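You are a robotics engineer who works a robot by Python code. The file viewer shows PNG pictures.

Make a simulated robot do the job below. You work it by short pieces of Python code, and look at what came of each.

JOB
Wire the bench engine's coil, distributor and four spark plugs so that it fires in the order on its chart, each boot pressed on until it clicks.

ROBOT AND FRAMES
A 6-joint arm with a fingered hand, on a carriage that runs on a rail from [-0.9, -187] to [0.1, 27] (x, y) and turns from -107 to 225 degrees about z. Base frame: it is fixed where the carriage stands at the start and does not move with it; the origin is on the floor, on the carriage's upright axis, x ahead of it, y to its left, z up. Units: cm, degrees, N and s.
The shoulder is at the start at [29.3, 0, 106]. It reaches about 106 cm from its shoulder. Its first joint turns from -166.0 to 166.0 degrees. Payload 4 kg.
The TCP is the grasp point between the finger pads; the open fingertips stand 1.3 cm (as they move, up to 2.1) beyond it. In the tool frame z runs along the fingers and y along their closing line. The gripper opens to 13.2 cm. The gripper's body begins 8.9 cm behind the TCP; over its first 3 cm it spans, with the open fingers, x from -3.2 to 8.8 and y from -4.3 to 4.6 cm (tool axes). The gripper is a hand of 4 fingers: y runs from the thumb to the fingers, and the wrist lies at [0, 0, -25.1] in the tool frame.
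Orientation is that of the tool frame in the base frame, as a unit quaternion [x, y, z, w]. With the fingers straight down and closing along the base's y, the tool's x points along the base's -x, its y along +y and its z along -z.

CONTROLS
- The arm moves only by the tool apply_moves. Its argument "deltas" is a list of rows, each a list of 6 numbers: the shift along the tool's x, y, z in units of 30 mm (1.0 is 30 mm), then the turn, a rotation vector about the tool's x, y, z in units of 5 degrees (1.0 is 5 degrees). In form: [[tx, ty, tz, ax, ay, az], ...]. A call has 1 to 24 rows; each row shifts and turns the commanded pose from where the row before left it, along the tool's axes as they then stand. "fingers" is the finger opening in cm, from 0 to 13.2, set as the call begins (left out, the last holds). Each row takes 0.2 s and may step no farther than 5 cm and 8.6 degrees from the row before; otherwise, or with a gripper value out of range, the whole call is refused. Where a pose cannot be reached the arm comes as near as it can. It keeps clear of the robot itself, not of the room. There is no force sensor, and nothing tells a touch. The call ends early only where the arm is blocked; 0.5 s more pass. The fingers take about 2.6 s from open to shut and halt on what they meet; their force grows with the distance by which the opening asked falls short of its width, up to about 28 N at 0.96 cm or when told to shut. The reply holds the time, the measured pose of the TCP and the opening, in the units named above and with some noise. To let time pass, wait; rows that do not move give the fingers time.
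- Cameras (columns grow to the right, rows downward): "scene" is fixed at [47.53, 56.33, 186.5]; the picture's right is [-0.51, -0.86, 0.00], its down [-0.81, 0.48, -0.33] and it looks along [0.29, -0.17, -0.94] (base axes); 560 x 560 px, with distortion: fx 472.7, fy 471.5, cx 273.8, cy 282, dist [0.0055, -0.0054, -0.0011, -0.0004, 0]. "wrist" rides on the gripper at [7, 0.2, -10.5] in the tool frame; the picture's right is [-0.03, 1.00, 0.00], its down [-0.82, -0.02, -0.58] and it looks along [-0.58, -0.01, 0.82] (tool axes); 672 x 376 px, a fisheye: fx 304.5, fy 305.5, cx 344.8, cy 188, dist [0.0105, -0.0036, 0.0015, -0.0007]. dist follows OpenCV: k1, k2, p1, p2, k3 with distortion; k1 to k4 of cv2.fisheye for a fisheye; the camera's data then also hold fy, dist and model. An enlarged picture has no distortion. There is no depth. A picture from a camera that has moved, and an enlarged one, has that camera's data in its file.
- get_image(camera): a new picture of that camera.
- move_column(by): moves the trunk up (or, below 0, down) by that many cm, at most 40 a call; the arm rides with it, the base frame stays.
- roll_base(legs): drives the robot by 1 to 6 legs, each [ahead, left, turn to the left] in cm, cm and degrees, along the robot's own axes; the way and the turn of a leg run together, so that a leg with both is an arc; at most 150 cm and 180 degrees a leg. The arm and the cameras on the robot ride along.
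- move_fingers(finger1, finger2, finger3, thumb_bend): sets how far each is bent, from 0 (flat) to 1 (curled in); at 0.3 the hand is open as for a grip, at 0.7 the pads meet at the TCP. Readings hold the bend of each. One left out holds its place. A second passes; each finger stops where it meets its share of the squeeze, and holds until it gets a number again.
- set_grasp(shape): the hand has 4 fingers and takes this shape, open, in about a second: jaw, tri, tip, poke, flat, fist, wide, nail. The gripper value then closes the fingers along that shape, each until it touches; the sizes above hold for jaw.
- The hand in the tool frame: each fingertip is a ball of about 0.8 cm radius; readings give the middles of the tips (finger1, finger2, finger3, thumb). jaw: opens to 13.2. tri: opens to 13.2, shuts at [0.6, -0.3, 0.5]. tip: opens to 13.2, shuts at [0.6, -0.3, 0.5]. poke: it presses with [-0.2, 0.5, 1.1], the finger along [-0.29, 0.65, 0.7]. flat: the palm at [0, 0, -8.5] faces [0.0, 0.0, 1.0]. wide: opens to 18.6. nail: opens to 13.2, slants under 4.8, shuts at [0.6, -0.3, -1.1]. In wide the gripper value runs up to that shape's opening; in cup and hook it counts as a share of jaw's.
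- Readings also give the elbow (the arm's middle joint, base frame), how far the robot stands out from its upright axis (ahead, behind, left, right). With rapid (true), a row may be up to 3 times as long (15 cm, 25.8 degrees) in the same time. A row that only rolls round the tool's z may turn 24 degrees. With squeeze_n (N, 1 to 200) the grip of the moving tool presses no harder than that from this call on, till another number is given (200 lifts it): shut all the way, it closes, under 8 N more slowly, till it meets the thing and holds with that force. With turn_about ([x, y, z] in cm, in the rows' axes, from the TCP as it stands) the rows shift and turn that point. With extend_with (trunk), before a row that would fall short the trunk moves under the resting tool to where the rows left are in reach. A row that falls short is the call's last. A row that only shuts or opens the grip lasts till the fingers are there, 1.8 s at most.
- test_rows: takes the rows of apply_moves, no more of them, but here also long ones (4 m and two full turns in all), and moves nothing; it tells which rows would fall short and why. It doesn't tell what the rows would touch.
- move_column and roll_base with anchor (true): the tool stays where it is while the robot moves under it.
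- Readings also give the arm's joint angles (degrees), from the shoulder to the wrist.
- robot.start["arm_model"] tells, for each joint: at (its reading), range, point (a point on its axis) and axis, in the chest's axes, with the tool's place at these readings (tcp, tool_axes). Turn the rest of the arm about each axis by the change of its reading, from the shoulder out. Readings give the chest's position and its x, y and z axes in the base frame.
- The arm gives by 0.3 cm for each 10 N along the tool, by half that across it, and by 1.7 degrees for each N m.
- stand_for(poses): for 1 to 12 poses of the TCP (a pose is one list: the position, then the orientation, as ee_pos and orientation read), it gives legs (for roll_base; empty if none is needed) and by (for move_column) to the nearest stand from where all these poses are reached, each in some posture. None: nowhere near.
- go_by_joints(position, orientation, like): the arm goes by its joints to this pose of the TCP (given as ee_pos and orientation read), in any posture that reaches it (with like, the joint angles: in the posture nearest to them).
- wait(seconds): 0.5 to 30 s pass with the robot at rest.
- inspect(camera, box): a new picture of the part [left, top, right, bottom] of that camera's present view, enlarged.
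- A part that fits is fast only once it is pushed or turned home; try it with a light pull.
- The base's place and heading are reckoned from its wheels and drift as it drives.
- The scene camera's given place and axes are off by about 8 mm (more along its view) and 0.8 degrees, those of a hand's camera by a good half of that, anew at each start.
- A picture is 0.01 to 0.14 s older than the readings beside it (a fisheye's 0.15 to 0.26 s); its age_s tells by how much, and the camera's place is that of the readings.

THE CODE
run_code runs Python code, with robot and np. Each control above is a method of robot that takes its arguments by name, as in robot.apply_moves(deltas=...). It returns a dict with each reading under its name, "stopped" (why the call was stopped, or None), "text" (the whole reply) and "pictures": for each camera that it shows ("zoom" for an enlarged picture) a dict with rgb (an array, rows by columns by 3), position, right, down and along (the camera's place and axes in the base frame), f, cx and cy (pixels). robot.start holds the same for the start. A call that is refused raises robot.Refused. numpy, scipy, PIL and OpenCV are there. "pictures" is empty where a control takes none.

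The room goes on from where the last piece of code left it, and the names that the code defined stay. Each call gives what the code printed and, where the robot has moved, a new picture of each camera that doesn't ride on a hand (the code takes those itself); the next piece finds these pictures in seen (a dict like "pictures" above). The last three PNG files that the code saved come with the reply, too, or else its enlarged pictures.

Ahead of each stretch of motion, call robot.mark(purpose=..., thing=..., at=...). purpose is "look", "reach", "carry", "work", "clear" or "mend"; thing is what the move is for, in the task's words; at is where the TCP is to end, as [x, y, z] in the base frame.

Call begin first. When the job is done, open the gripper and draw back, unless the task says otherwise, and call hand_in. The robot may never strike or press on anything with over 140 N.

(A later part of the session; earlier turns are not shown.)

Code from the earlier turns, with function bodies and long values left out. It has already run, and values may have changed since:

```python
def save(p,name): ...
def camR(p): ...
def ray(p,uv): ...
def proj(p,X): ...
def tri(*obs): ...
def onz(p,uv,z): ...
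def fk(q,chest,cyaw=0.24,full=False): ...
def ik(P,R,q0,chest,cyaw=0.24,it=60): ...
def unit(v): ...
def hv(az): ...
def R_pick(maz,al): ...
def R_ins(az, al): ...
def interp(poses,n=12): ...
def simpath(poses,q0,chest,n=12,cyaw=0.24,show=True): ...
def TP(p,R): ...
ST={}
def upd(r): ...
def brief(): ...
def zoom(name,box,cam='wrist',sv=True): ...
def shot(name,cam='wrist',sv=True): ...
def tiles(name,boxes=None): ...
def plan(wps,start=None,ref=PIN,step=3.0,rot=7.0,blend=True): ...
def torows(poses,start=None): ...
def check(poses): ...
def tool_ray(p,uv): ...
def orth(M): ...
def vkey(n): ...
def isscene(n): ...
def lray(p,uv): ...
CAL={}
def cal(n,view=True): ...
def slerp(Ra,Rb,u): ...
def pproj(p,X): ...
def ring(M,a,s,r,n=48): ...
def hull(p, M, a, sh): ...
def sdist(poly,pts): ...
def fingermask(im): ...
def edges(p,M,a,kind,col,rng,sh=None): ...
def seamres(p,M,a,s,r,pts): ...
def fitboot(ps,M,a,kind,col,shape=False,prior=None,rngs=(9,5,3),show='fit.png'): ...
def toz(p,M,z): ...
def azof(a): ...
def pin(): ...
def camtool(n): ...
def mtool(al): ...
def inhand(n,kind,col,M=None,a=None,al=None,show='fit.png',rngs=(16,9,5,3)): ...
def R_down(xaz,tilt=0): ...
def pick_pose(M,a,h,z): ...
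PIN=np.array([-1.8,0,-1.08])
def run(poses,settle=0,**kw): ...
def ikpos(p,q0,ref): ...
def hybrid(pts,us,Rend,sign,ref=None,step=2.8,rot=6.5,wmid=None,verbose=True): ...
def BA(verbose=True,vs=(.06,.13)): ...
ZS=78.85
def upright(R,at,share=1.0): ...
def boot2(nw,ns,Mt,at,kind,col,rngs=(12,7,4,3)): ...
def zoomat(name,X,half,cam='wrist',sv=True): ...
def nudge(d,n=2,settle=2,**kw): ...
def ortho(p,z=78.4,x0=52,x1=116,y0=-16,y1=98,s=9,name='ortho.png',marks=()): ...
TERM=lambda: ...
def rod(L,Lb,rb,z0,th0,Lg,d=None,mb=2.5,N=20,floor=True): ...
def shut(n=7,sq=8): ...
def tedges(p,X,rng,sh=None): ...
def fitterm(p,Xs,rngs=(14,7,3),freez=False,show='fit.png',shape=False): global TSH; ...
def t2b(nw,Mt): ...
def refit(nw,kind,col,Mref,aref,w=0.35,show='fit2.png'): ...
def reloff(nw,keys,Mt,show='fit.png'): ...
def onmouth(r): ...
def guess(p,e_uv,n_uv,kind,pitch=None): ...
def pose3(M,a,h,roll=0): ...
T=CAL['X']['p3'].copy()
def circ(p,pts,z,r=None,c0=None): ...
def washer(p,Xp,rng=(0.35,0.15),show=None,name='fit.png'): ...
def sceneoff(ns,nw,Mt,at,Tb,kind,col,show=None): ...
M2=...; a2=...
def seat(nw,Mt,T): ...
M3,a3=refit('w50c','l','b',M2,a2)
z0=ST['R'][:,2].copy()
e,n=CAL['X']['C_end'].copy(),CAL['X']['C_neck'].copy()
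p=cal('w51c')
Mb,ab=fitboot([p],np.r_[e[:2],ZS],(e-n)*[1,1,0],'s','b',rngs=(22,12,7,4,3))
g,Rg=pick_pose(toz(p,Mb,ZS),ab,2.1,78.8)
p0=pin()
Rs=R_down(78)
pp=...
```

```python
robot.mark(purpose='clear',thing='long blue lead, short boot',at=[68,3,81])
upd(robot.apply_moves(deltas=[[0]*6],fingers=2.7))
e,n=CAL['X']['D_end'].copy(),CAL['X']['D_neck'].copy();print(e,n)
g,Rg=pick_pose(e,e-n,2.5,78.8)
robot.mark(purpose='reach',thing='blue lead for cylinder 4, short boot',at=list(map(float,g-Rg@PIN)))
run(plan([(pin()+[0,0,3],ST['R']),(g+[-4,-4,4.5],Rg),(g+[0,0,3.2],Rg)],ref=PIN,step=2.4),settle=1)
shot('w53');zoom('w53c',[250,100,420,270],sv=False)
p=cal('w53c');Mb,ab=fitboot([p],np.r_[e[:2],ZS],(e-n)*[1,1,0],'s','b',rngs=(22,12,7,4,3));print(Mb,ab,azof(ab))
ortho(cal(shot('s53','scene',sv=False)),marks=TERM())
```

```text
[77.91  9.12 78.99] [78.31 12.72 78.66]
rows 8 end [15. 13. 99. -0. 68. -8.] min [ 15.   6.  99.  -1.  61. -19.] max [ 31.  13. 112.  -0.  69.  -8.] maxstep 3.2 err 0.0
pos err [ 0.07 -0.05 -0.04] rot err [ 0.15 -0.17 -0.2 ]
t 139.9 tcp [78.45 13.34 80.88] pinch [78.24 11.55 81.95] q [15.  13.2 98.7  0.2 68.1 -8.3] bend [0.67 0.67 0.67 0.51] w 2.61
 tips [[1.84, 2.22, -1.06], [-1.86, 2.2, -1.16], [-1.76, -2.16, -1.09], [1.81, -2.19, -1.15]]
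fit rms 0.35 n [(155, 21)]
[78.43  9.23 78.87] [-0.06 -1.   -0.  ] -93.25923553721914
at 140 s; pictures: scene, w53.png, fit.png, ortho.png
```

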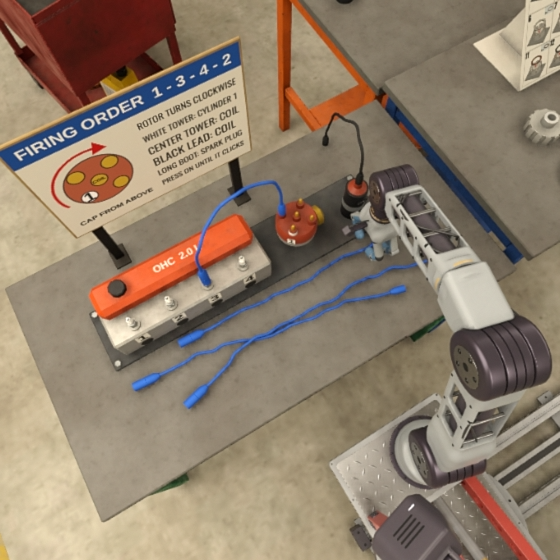

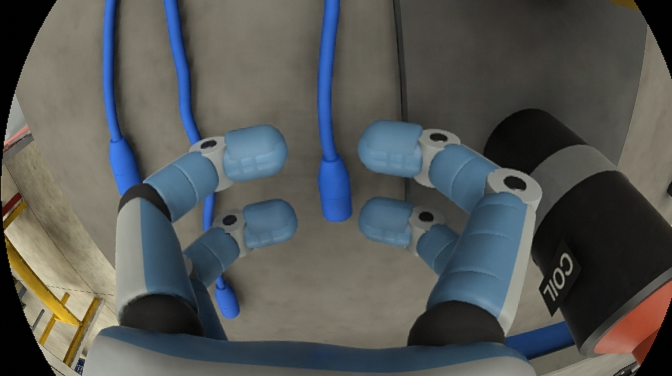

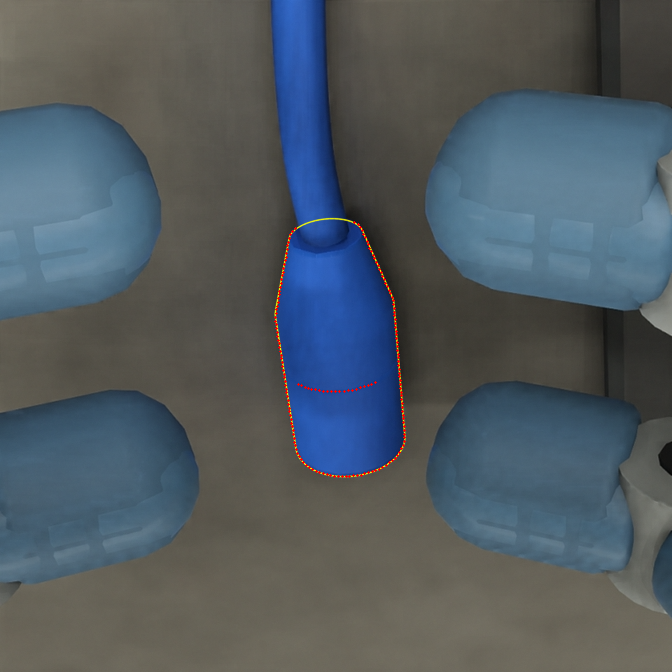

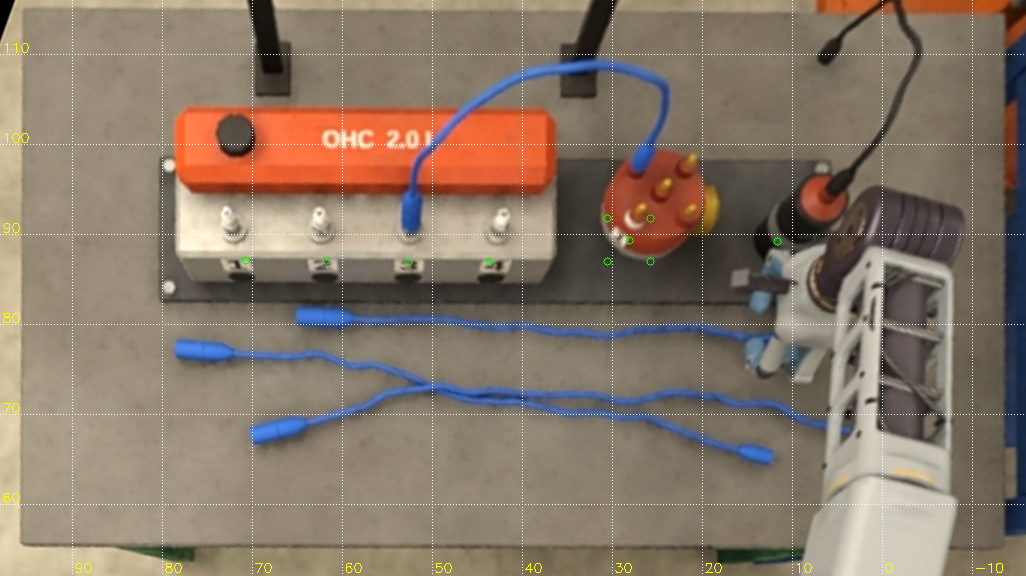

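```python
g,Rg=pick_pose(toz(p,Mb,ZS),ab,2.5,78.8);g=g+[-0.12,0,0]
run(plan([(g+[0,0,1.2],Rg),(g,Rg)],ref=PIN,step=1.1))
shut(6)
zoom('w54c',[240,110,420,290],sv=False)
Mp,ap=inhand('w54c','s','b',M=PIN+[-2.5,0,0],a=[-1,0,0],rngs=(16,9,5,3),show='fit2.png')
robot.mark(purpose='carry',thing='blue lead for cylinder 4, short boot to the far right tower',at=[92.7,26,97])
p0=pin();R0=ST['R'].copy()
pp=plan([(p0+[0,0,2],R0)],ref=PIN,step=1.0)+plan([([77,13,92],R_pick(88,8)),([75,18,111],R_pick(88,24)),([72,23,121],R_pick(88,32)),([63,28,121],R_pick(88,34))],start=(p0+[0,0,2]-R0@PIN,R0),ref=PIN,step=2.8)
run(pp,settle=1)
shot('w55');zoom('w55c',[240,110,420,290],sv=False)
Mt,at=refit('w55c','s','b',Mp,ap,show='fit.png')
```

```text
rows 3 end [ 15.  14. 102.  -0.  64. -11.] min [ 15.  13.  99.  -0.  64. -11.] max [ 15.  14. 102.   0.  68.  -8.] maxstep 1.6 err 0.0
pos err [-0.02 -0.05  0.24] rot err [ 0.31 -0.5  -0.06]
t 141.0 tcp [78.53 13.46 77.96] pinch [78.42 11.66 79.03] q [ 14.9  14.2 101.9   0.4  63.5 -11.5] bend [0.68 0.67 0.67 0.51] w 2.63
 tips [[1.83, 2.16, -1.17], [-1.75, 2.16, -1.06], [-1.76, -2.16, -1.09], [1.81, -2.19, -1.15]]
t 143.3 tcp [78.54 13.47 77.95] pinch [78.42 11.67 79.02] q [ 15.   14.2 102.    0.6  63.4 -11.7] bend [0.74 0.72 0.73 0.61] w 0.59
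 tips [[1.83, 0.91, -1.1], [-1.75, 1.37, -1.26], [-1.79, -1.23, -1.18], [1.77, -0.81, -1.07]]
fit rms 0.46 n [(105, 22)]
M [-4.49 -0.05 -1.  ] alpha -179.8 yaw -0.6 mouth beyond pinch 2.69 off (towards camera) 0.09
rows 21 end [ 17.   0.  57.  41. 125.   8.] min [ 15.   0.  34.   1.  63. -16.] max [ 20.  18. 102.  42. 130.  10.] maxstep 8.1 err 0.001
Traceback (most recent call last):
  File "code88", line 10, in <module>
    run(pp,settle=1)
    ~~~^^^^^^^^^^^^^
  File "code49", line 3, in run
    assert check(poses),'joint limits'
           ~~~~~^^^^^^^
AssertionError: joint limits
at 143 s; pictures: scene, fit2.png
```

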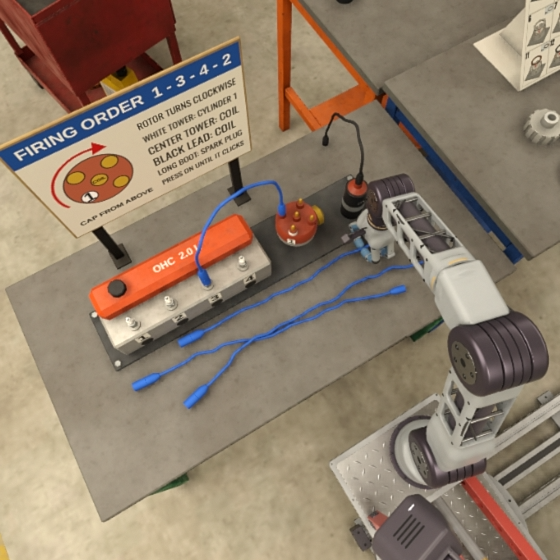

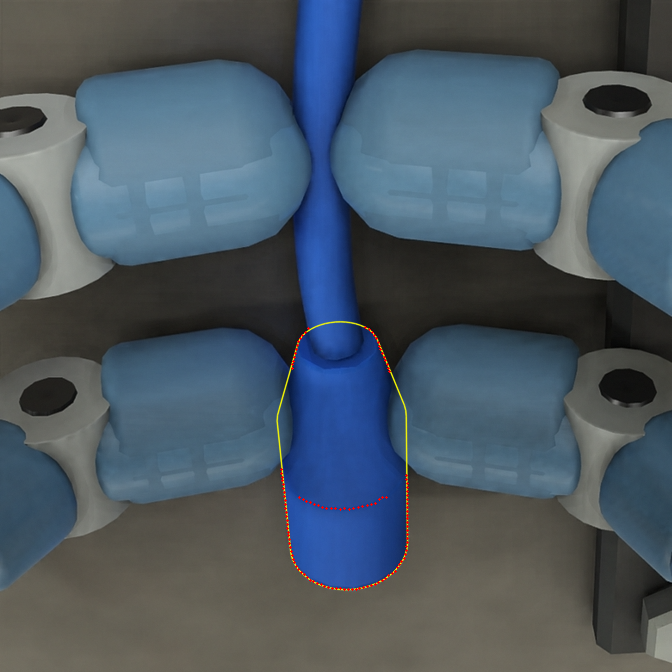

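```python
def swing(az1,pt,z): return plan([(p0+[0,0,2],R0)],ref=PIN,step=1.0)+plan([([76,13,90],R_pick(86,12)),([72,19,106],R_pick(az1+2,pt*0.7)),([68,24,z],R_pick(az1,pt)),([61,29,z],R_pick(az1,pt))],start=(p0+[0,0,2]-R0@PIN,R0),ref=PIN,step=2.8)
for az1,pt,z in ((80,55,117),(75,60,116),(80,70,115),(70,65,116),(85,65,116)):
    print(az1,pt,z,check(swing(az1,pt,z)))
for pt in (35,55,65,80):
    (x,z,xe,ze),th,E=rod(44,6.1,1,0,np.radians(pt),13,floor=False);print(pt,round(xe,1),round(ze,1))
```

```text
rows 20 end [ 29. -10.  85.  58. 114.   2.] min [ 15. -10.  74.   1.  63. -18.] max [ 31.  14. 102.  58. 115.   2.] maxstep 4.7 err 0.0
80 55 117 False
rows 19 end [ 33. -13.  92.  62. 111.   2.] min [ 15. -13.  81.   1.  63. -18.] max [ 33.  14. 102.  62. 111.   2.] maxstep 4.9 err 0.0
75 60 116 True
rows 19 end [ 35. -11.  97.  70. 115.  -5.] min [ 15. -11.  82.   1.  63. -19.] max [ 35.  14. 102.  70. 115.  -5.] maxstep 5.7 err 0.0
80 70 115 False
rows 19 end [ 36. -16.  96.  67. 108.   2.] min [ 15. -16.  85.   1.  63. -17.] max [ 36.  14. 102.  67. 108.   2.] maxstep 5.5 err 0.0
70 65 116 True
rows 19 end [ 32.  -9.  91.  66. 118.  -4.] min [ 15.  -9.  78.   1.  63. -20.] max [ 33.  14. 102.  66. 118.  -4.] maxstep 5.5 err 0.0
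85 65 116 False
35 12.3 -43.2
55 13.4 -41.0
65 13.8 -39.9
80 14.3 -38.1
at 143 s; pictures: none, as the robot has not moved
```

```python
pp=swing(72,63,117)
run(pp,settle=1)
shot('w55');zoom('w55c',[240,110,420,290],sv=False)
Mt,at=refit('w55c','s','b',Mp,ap,show='fit.png')
```

```text
rows 20 end [ 35. -14.  93.  65. 110.   3.] min [ 15. -14.  82.   1.  63. -17.] max [ 35.  14. 102.  65. 110.   3.] maxstep 5.0 err 0.0
pos err [ 0.54  0.39 -0.2 ] rot err [-0.13  0.95  0.15]
t 147.7 tcp [ 62.09  31.08 117.91] pinch [ 61.53  29.38 116.81] q [ 33.  -13.6  91.9  64.8 108.7   4.7] bend [0.73 0.72 0.72 0.61] w 0.52
 tips [[1.78, 0.99, -0.88], [-1.78, 1.38, -1.09], [-1.82, -1.27, -1.16], [1.86, -0.91, -1.02]]
fit rms 0.7 n [(111, 24)]
M [-4.64 -0.08 -0.79] alpha -178.6 yaw -0.5 mouth beyond pinch 2.83 off (towards camera) 0.37
at 148 s; pictures: scene, w55.png, fit.png
```

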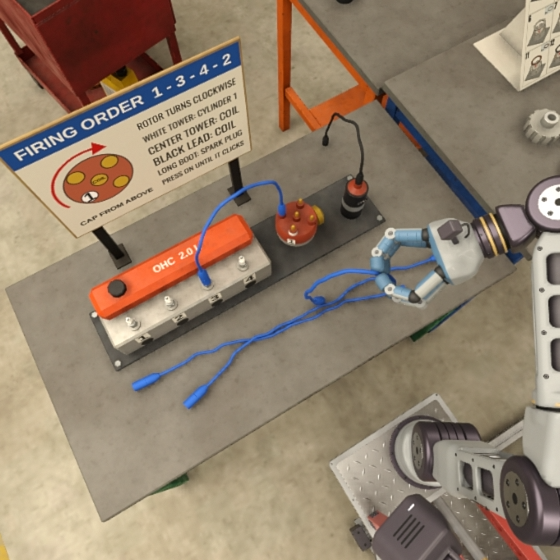

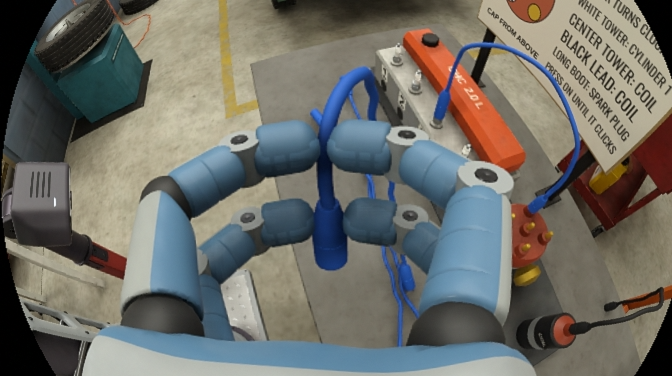

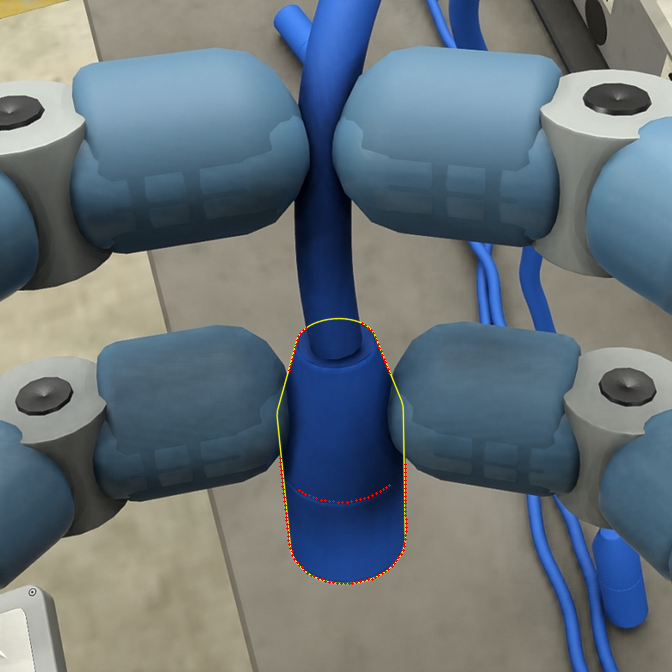

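```python
zoom('s55',[290,260,360,330],'scene');zoom('w55d',[360,220,450,310])
print(tri((cal('s55'),(255,335)),(cal('w55c'),(627,615))))
for az1,pt,pos in ((68,68,[60,31,121]),(66,70,[59,33,121.5]),(72,63,[60,32,121])):print(check(plan([([61,29.5,120.5],R_pick(az1,pt)),(pos,R_pick(az1,pt))],ref=PIN)))
```

```text
(array([73.13, 30.44, 75.19]), array([0.1, 0.1]))
rows 2 end [ 35. -17.  91.  71. 107.  10.] min [ 33. -17.  91.  65. 107.   5.] max [ 35. -14.  92.  71. 109.  10.] maxstep 4.3 err 0.0
True
rows 3 end [ 34. -21.  94.  73. 104.  12.] min [ 33. -21.  92.  65. 104.   5.] max [ 36. -14.  94.  73. 109.  12.] maxstep 5.0 err 0.0
True
rows 3 end [ 30. -15.  87.  67. 109.  12.] min [ 30. -15.  87.  65. 109.   5.] max [ 33. -13.  92.  67. 110.  12.] maxstep 3.1 err 0.0
True
at 149 s; pictures: s55.png, w55d.png
```

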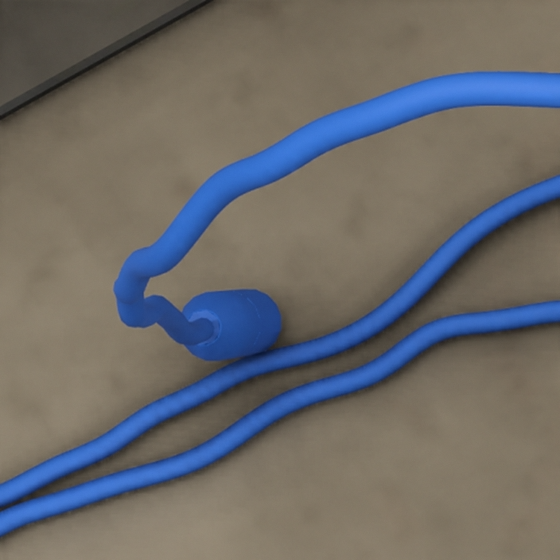

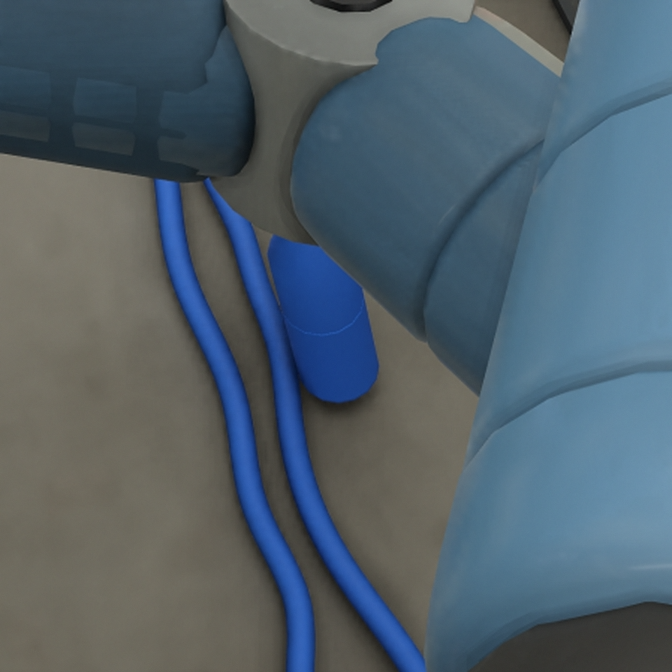

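```python
run(plan([([61.5,29.5,120.5],R_pick(71,65)),([60,30.5,121.7],R_pick(70,66))],ref=PIN,step=1.2),settle=4)
zoom('s56',[240,250,400,410],'scene');shot('w56')
```

```text
rows 5 end [ 35. -15.  88.  70. 110.  11.] min [ 33. -15.  87.  65. 109.   5.] max [ 35. -13.  92.  70. 110.  11.] maxstep 1.6 err 0.0
pos err [-0.22 -0.34  0.11] rot err [-0.26 -0.24  0.09]
t 150.4 tcp [ 60.37  31.78 123.02] pinch [ 59.79  30.16 121.82] q [ 35.1 -14.9  87.1  70.2 110.5  10.8] bend [0.74 0.72 0.73 0.61] w 0.53
 tips [[1.77, 0.93, -0.99], [-1.87, 1.38, -1.24], [-1.76, -1.34, -1.23], [1.93, -0.8, -1.14]]
at 151 s; pictures: scene, s56.png, w56.png
```

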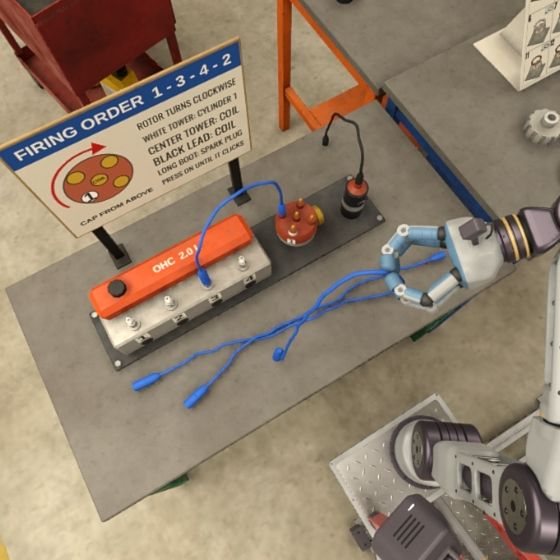

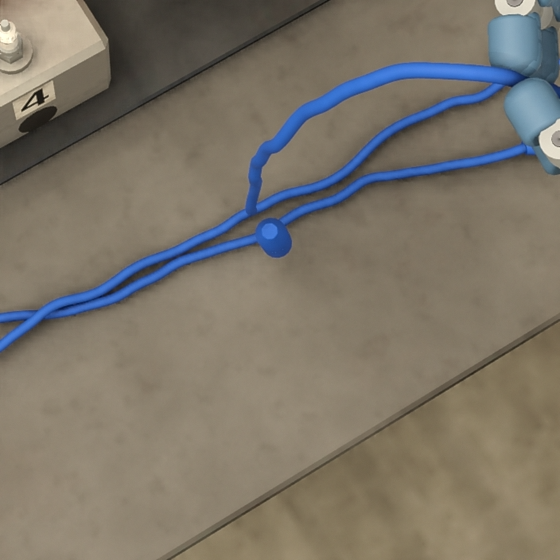

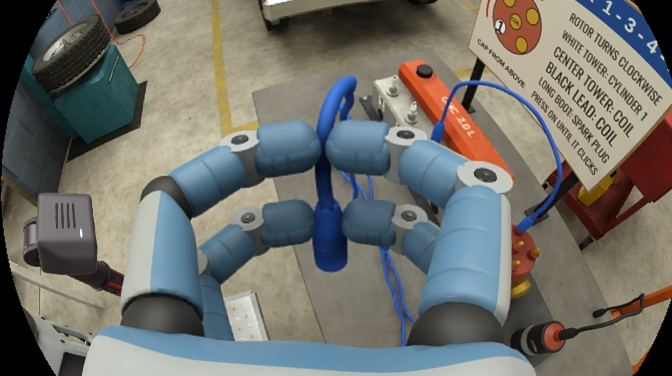

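```python
upd(robot.wait(seconds=2.0))
for i in range(3):
    p=zoom('s57',[240,270,360,390],'scene');im=p['rgb'].astype(int)
    if i<2: upd(robot.wait(seconds=0.5));save(p,'s57_%d.png'%i)
```

```text
at 160 s; pictures: scene, s57_0.png, s57_1.png, s57.png
```

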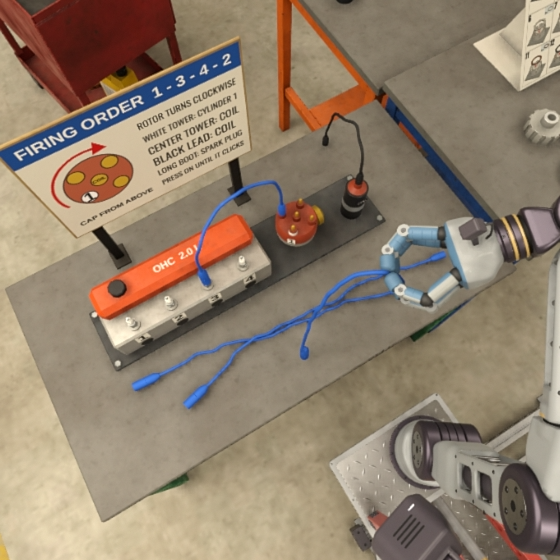

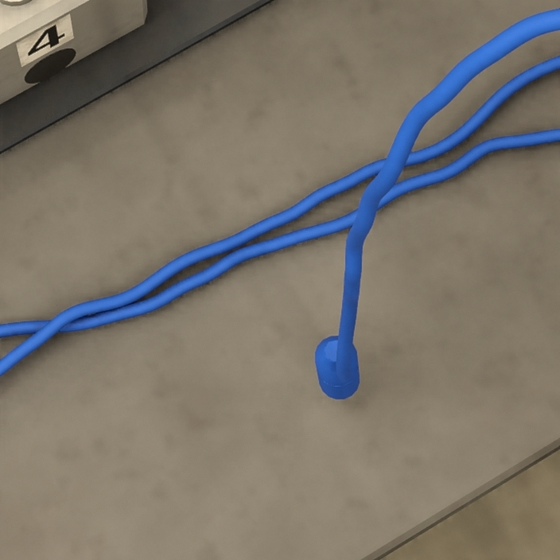

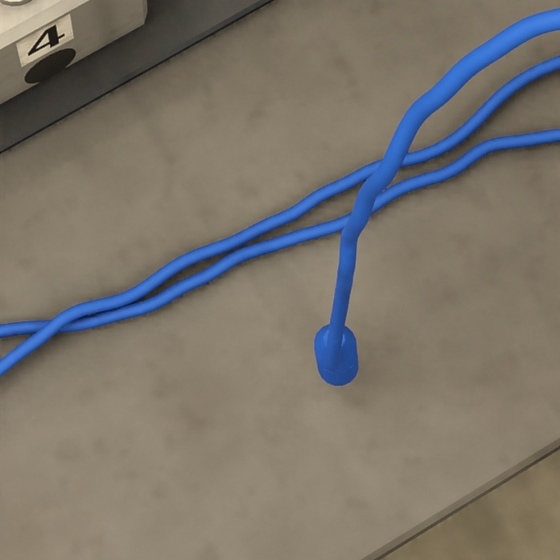

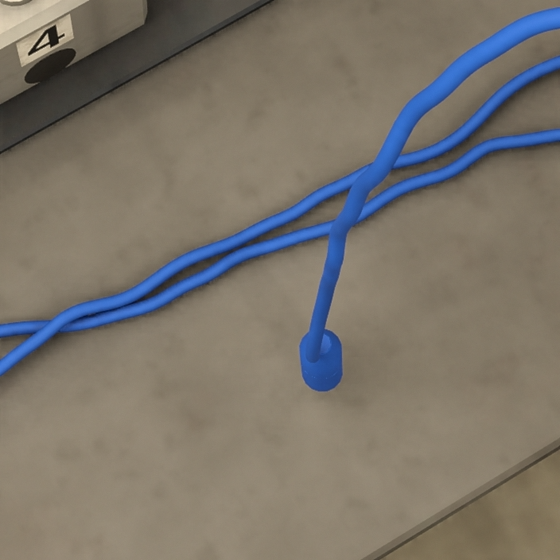

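```python
T=CAL['X']['t4'].copy();Rc=R_pick(20,88)
pp=plan([([61,33.5,119.5],R_pick(70,67)),([63,33.5,115.5],R_pick(66,69)),([73,30,108],R_pick(48,76)),([83,26,101.5],R_pick(30,84)),(T-hv(20)*1.2+[0,0,5.3],Rc)],ref=PIN,step=2.4,rot=6)
run(pp,settle=2)
shot('w58');zoom('w58c',[250,160,420,330],sv=False)
Mt,at=refit('w58c','s','b',Mp,ap);o=reloff('w58c',['t4','ctr'],Mt)
```

```text
rows 18 end [ 14.   2. 122. 128.  44. -49.] min [ 14. -19.  87.  69.  44. -49.] max [ 35.   2. 123. 128. 110.  11.] maxstep 7.7 err 0.001
pos err [ 0.24 -0.05 -0.36] rot err [ 0.12 -0.09 -0.05]
t 167.6 tcp [91.86 25.63 99.72] pinch [90.79 25.24 97.96] q [ 13.2   2.1 121.7 129.   44.3 -49.7] bend [0.74 0.72 0.73 0.61] w 0.57
 tips [[1.8, 0.9, -1.08], [-1.74, 1.45, -1.12], [-1.76, -1.34, -1.23], [1.89, -0.85, -1.14]]
fit rms 0.55 n [(113, 24)]
M [-4.61 -0.1  -0.84] alpha -177.8 yaw -1.2 mouth beyond pinch 2.80 off (towards camera) 0.35
terminal shift [0.01 0.29 0.  ] n [58, 70] rms 1.23
tip - mouth [ 0.84  0.39 -2.32]
at 168 s; pictures: scene, w58.png, fit2.png, fit.png
```

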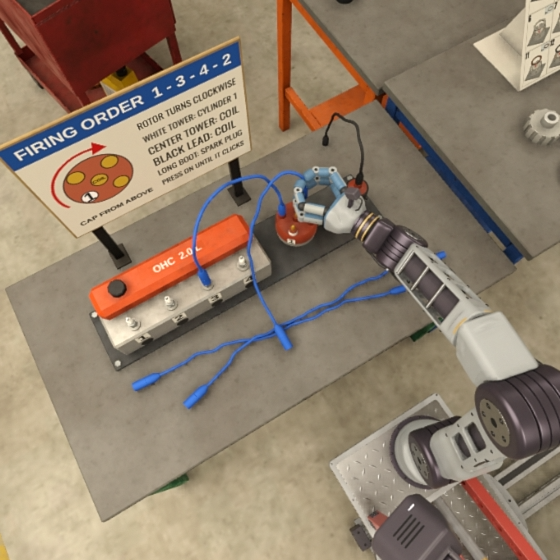

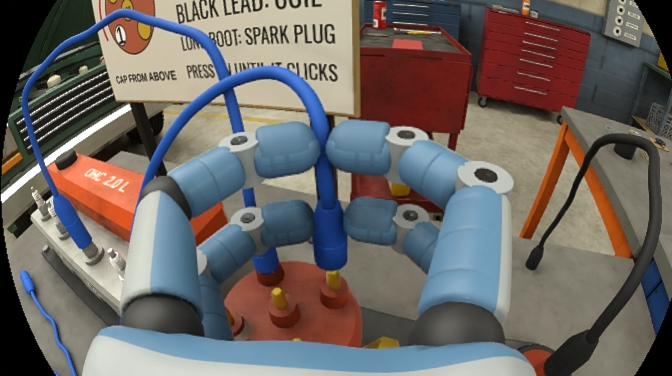

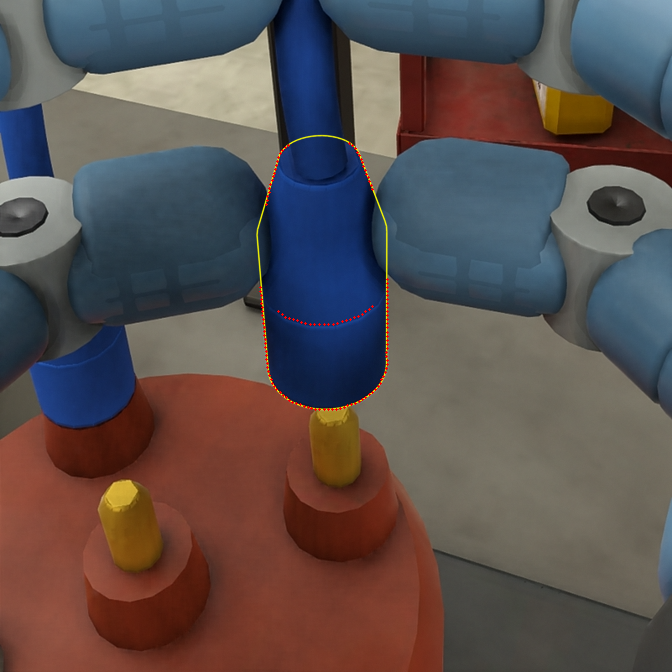

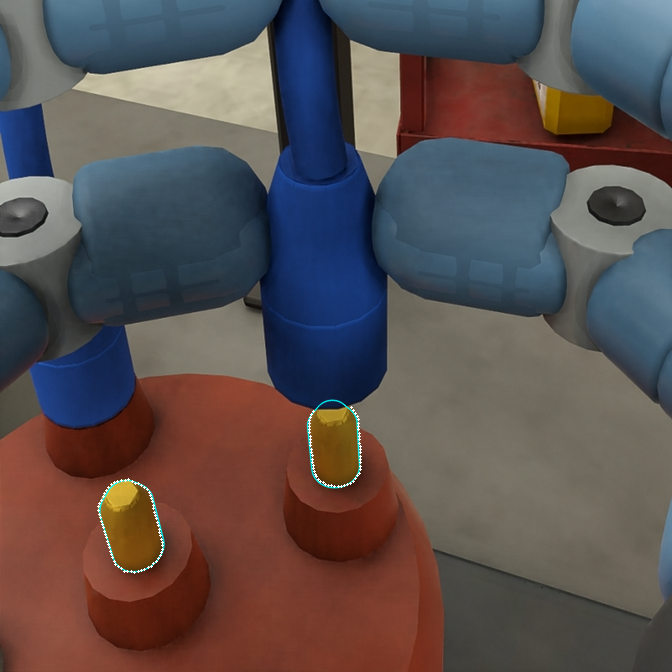

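```python
m0=ST['P']+ST['R']@Mt;Ri=R_pick(20,89.5)
run(plan([(m0+o+[0,0,1.5],Ri),(m0+o+[0,0,0.5],Ri)],ref=Mt,step=0.9,rot=3),settle=2)
zoom('w59c',[250,160,420,330],sv=False)
Mt,at=refit('w59c','s','b',Mp,ap,show=None);o=reloff('w59c',['t4'],Mt)
fitterm(cal('w59c'),[CAL['X'][k] for k in('t4','ctr')],freez=True,show=None)
zoomat('s59',T+[0,0,1],20,'scene')
```

```text
rows 3 end [ 13.   5. 123. 133.  48. -55.] min [ 13.   2. 122. 129.  44. -55.] max [ 13.   5. 123. 133.  48. -50.] maxstep 2.0 err 0.0
pos err [-0.23  0.22  0.2 ] rot err [ 0.14  0.18 -0.04]
t 168.9 tcp [92.36 26.21 98.12] pinch [91.32 25.84 96.33] q [ 12.4   4.3 122.8 133.2  47.  -54.2] bend [0.74 0.71 0.73 0.61] w 0.56
 tips [[1.8, 0.9, -1.08], [-1.74, 1.45, -1.12], [-1.76, -1.34, -1.23], [1.89, -0.85, -1.14]]
fit rms 0.54 n [(112, 24)]
M [-4.61 -0.1  -0.85] alpha -177.3 yaw -1.2 mouth beyond pinch 2.80 off (towards camera) 0.36
terminal shift [-0.18  0.15 -0.  ] n [41] rms 0.39
tip - mouth [ 0.09 -0.12 -0.52]
terminal shift [-0.22  0.14  0.05] n [41, 52] rms 0.59
at 169 s; pictures: scene, fit.png, s59.png
```

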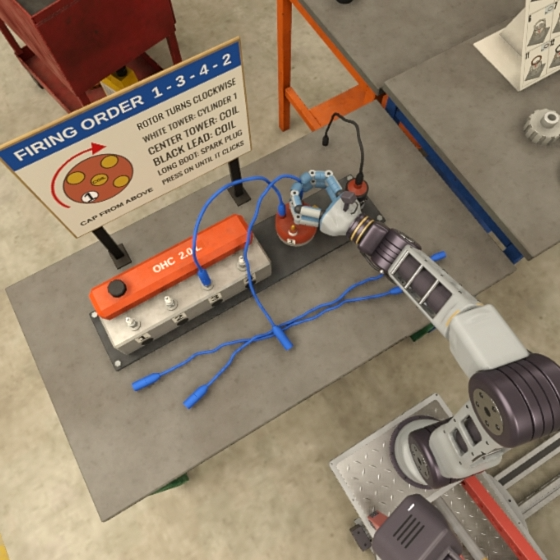

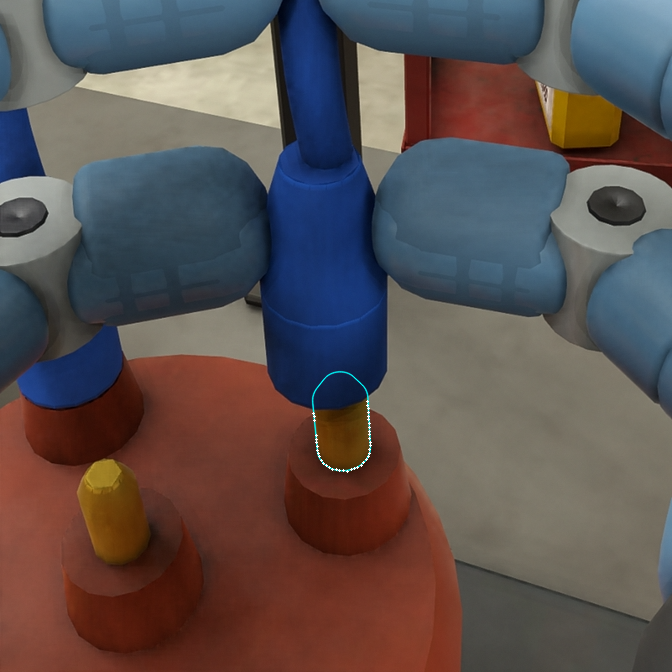

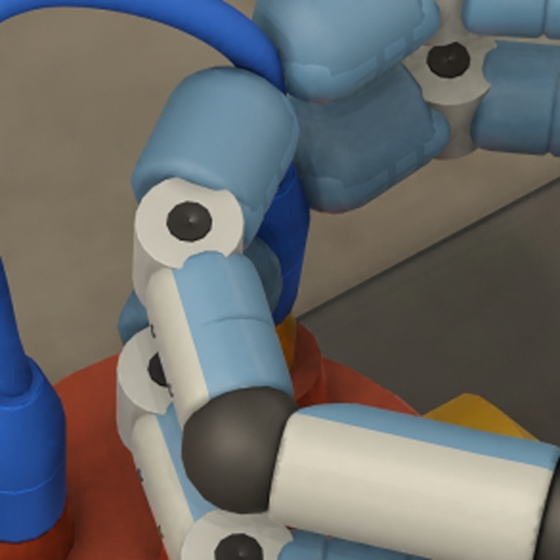

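```python
def press_short(keys,o,Mt,at,tag,what,col='b',over=0.6):
    robot.mark(purpose='work',thing='press '+what,at=list(map(float,ST['P']+[0,0,o[2]-1.4])))
    Rt=ST['R'].T;rows=[list(map(float,Rt@np.array(d)/3))+[0.,0.,0.] for d in ([o[0],o[1],o[2]*0.5],[0,0,o[2]*0.5-0.15],[0,0,-0.35],[0,0,-0.35])]
    upd(robot.apply_moves(deltas=rows+[[0.]*6]))
    zoom(tag+'a',[250,160,420,330],sv=False)
    M1,a1=refit(tag+'a','s',col,Mt,at);print('shift in hand',M1-Mt);o1=reloff(tag+'a',keys,M1,None)
    if np.linalg.norm(M1-Mt)>0.25 or o1[2]<0.35:print('NOT STARTED');return None,None
    upd(robot.apply_moves(deltas=[[0]*6],fingers=0.0,squeeze_n=18))
    nudge([0,0,-(1.41-o1[2])-over],n=4,settle=2)
    zoom(tag+'b',[250,160,420,330],sv=False)
    M2,a2=refit(tag+'b','s',col,M1,a1);print('shift in hand',M2-Mt,'mouth',t2b(tag+'b',M2));return M2,a2
M2,a2=press_short(['t4','ctr'],o,Mt,at,'w60','blue boot on the far right tower')
zoomat('s60',T+[0,0,1],20,'scene')
```

```text
fit rms 0.98 n [(47, 0)]
M [-4.73 -0.   -0.64] alpha -173.4 yaw 2.0 mouth beyond pinch 2.86 off (towards camera) 0.77
shift in hand [-0.04  0.1   0.14]
terminal shift [-0.04  0.24  0.  ] n [35, 53] rms 0.91
tip - mouth [-0.19  0.11  0.21]
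NOT STARTED
at 171 s; pictures: scene, fit2.png, s60.png
```

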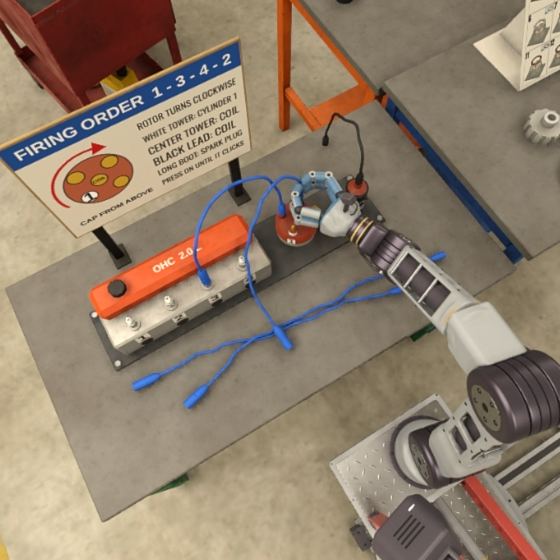

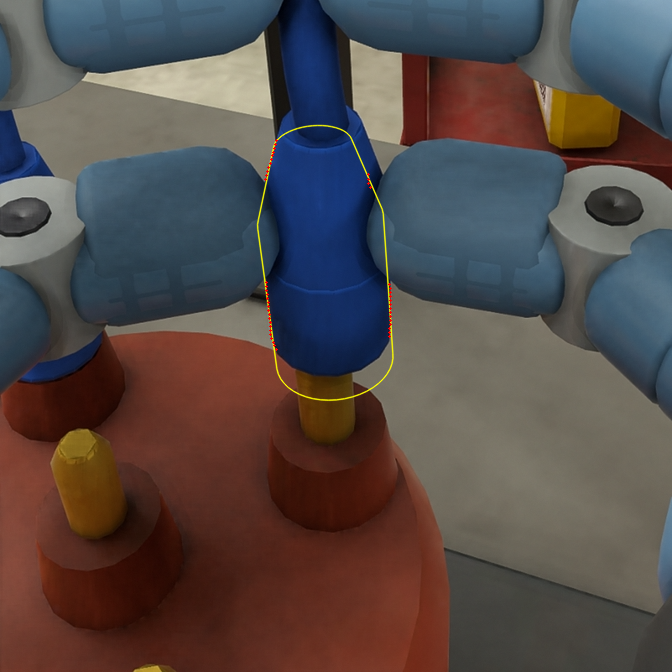

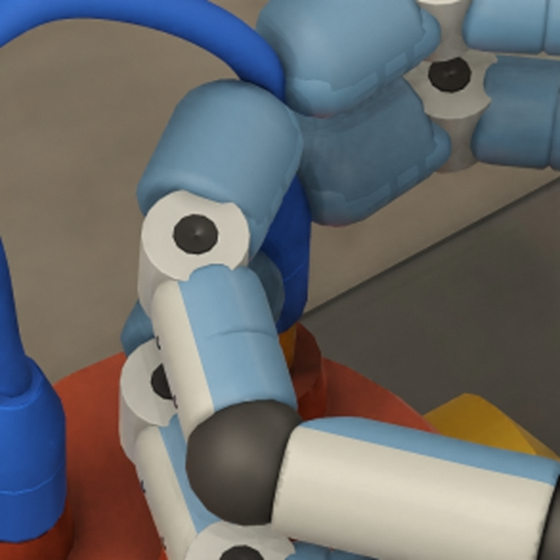

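```python
brief()
M1,a1=inhand('w60a','s','b',M=Mt+[0.35,0.1,0.35],a=at,rngs=(20,12,7,4,3),show=None);print(t2b('w60a',M1))
robot.mark(purpose='mend',thing='blue boot missed the far right terminal',at=list(map(float,ST['P']+[0,0,0.9])))
nudge([0,0,1.1],n=3,settle=2)
zoom('w61c',[250,160,420,330],sv=False);zoom('w61t',[265,235,375,345])
M1,a1=inhand('w61c','s','b',M=M1,a=a1,rngs=(20,12,7,4,3),show='fit2.png');print(t2b('w61c',M1))
d=fitterm(cal('w61c'),[CAL['X'][k] for k in('t4','ctr')],freez=True,show=None)
zoomat('s61',T+[0,0,1],14,'scene')
```

```text
t 170.6 tcp [92.54 26.13 97.44] pinch [91.51 25.76 95.65] q [ 12.6   5.1 123.3 134.1  48.2 -55.5] bend [0.74 0.72 0.73 0.61] w 0.52
 tips [[1.8, 0.9, -1.08], [-1.71, 1.39, -1.03], [-1.71, -1.23, -1.16], [1.91, -0.79, -1.1]]
fit rms 0.51 n [(101, 25)]
M [-4.33 -0.04 -0.52] alpha -177.2 yaw -0.8 mouth beyond pinch 2.50 off (towards camera) 0.69
[92.06 25.97 93.04]
moved [-0.05 -0.06  0.47]
t 172.1 tcp [92.49 26.07 97.91] pinch [91.46 25.7  96.12] q [ 12.6   4.6 122.8 133.3  47.2 -54.4] bend [0.74 0.72 0.73 0.61] w 0.45
 tips [[1.8, 0.9, -1.08], [-1.71, 1.39, -1.03], [-1.71, -1.23, -1.16], [1.91, -0.79, -1.1]]
fit rms 0.6 n [(101, 24)]
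M [-4.54 -0.02 -0.49] alpha -177.9 yaw -0.4 mouth beyond pinch 2.71 off (towards camera) 0.69
[92.07 25.86 93.26]
terminal shift [-0.13  0.07  0.01] n [54, 52] rms 0.59
at 172 s; pictures: scene, w61t.png, fit2.png, s61.png
```

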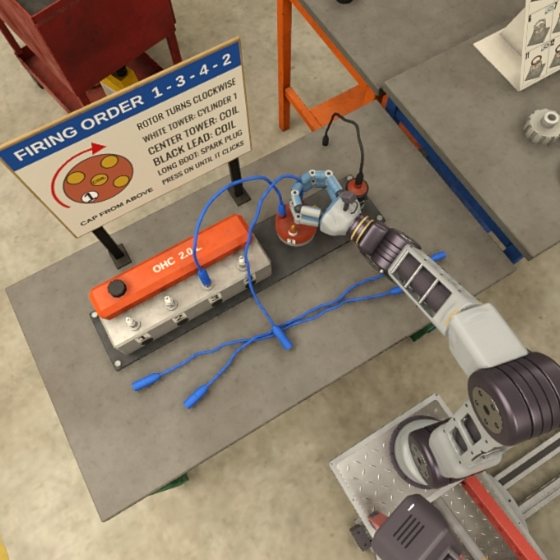

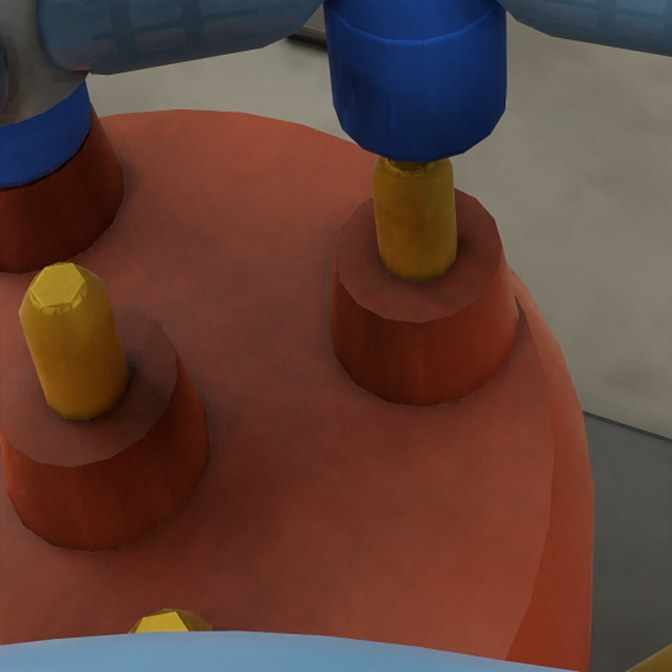

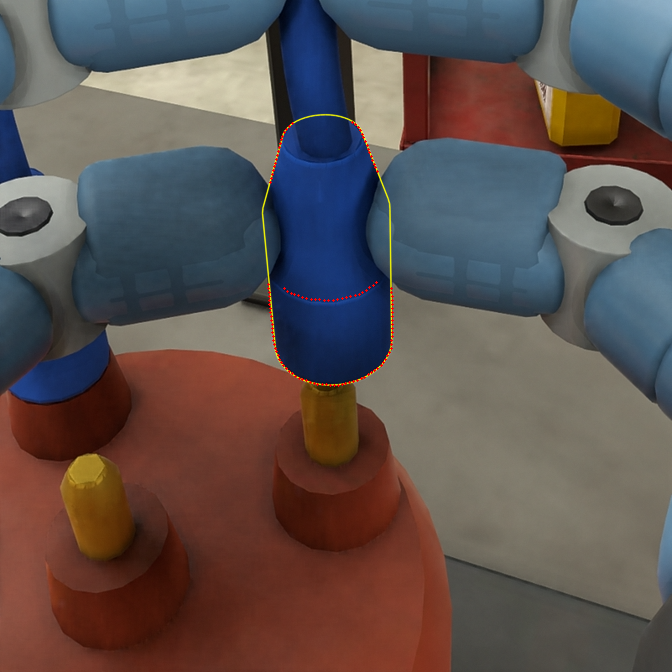

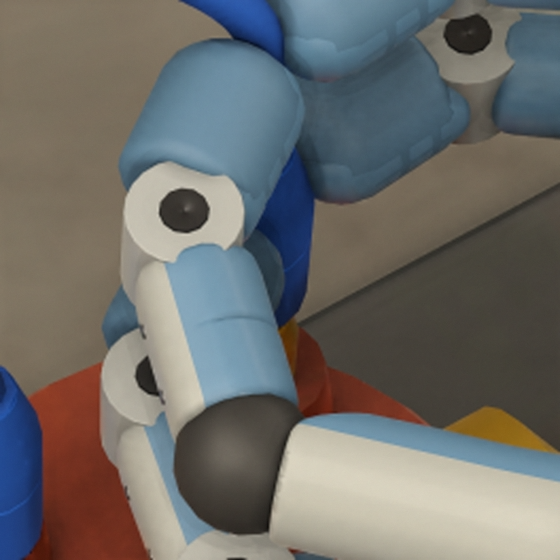

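```python
Mt,at=M1.copy(),a1.copy();o=reloff('w61c',['t4','ctr'],Mt,None)
nudge([o[0],o[1],0.15],n=2,settle=2)
zoom('w62c',[250,160,420,330],sv=False)
Mt,at=inhand('w62c','s','b',Mt,at,rngs=(12,7,4,3),show='fit2.png');o=reloff('w62c',['t4','ctr'],Mt)
```

```text
terminal shift [-0.12  0.07  0.  ] n [54, 52] rms 0.62
tip - mouth [-0.51 -0.09 -0.24]
moved [-0.32 -0.07  0.2 ]
t 173.2 tcp [92.17 26.   98.11] pinch [91.13 25.63 96.32] q [ 12.7   3.9 123.3 133.   47.3 -54.1] bend [0.74 0.72 0.73 0.61] w 0.45
 tips [[1.8, 0.9, -1.08], [-1.71, 1.39, -1.03], [-1.71, -1.23, -1.16], [1.91, -0.79, -1.1]]
fit rms 0.58 n [(103, 24)]
M [-4.54 -0.01 -0.46] alpha -178.8 yaw -0.3 mouth beyond pinch 2.72 off (towards camera) 0.68
terminal shift [-0.16  0.08  0.  ] n [44, 48] rms 0.68
tip - mouth [-0.07 -0.08 -0.41]
at 173 s; pictures: scene, fit2.png, fit.png
```

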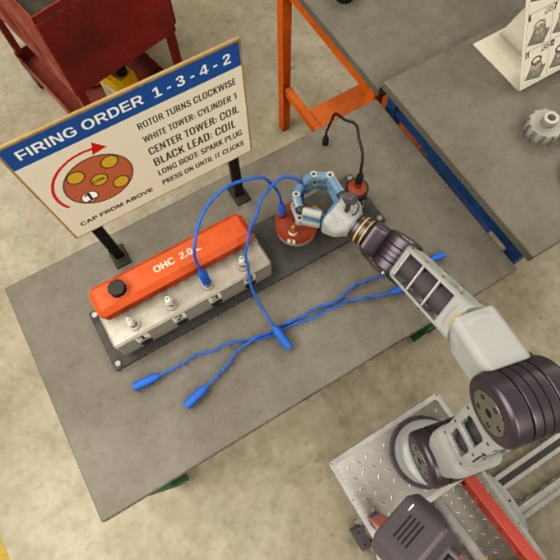

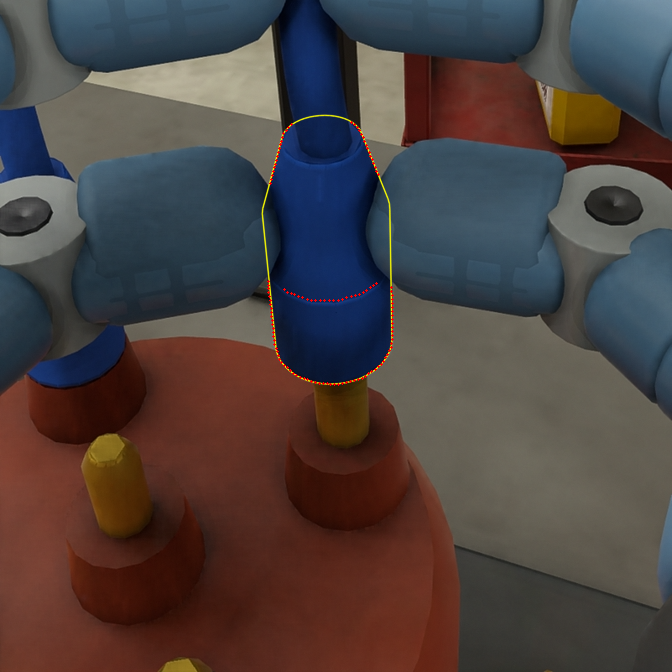

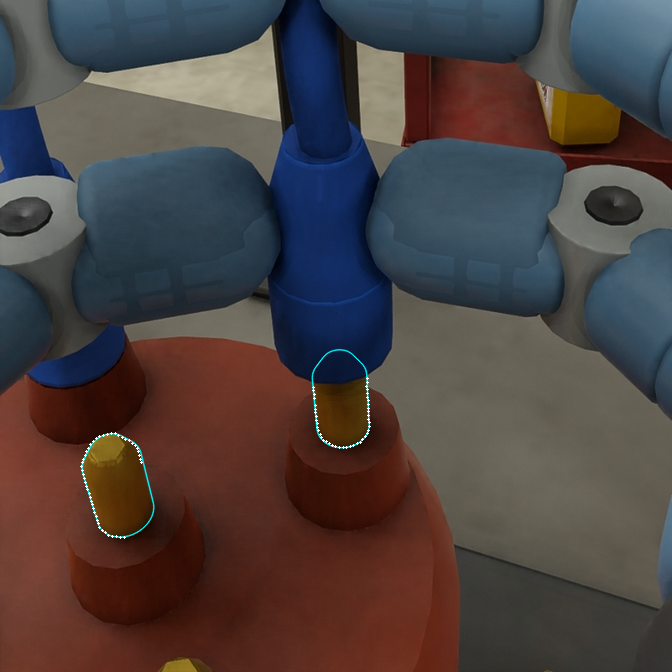

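```python
robot.mark(purpose='work',thing='press blue boot on the far right tower',at=list(map(float,ST['P']+[0,0,-1.8])))
nudge([-0.15,-0.08,-0.9],n=3,settle=2)
zoom('w63c',[250,160,420,330],sv=False)
M1,a1=inhand('w63c','s','b',Mt,at,rngs=(20,12,7,4,3),show='fit2.png');print(M1-Mt);o1=reloff('w63c',['t4','ctr'],M1)
```

```text
moved [-0.45 -0.21 -0.95]
t 174.3 tcp [91.72 25.79 97.16] pinch [90.69 25.42 95.37] q [ 13.    4.4 124.3 133.8  48.5 -55.4] bend [0.74 0.72 0.73 0.61] w 0.44
 tips [[1.8, 0.9, -1.08], [-1.71, 1.39, -1.03], [-1.84, -1.17, -1.15], [1.91, -0.79, -1.1]]
fit rms 0.61 n [(101, 23)]
M [-4.57 -0.04 -0.27] alpha 178.3 yaw -0.8 mouth beyond pinch 2.79 off (towards camera) 0.72
[-0.03 -0.03  0.18]
terminal shift [-0.08  0.17  0.  ] n [13, 56] rms 0.77
tip - mouth [-0.    0.02  0.34]
at 174 s; pictures: scene, fit2.png, fit.png
```

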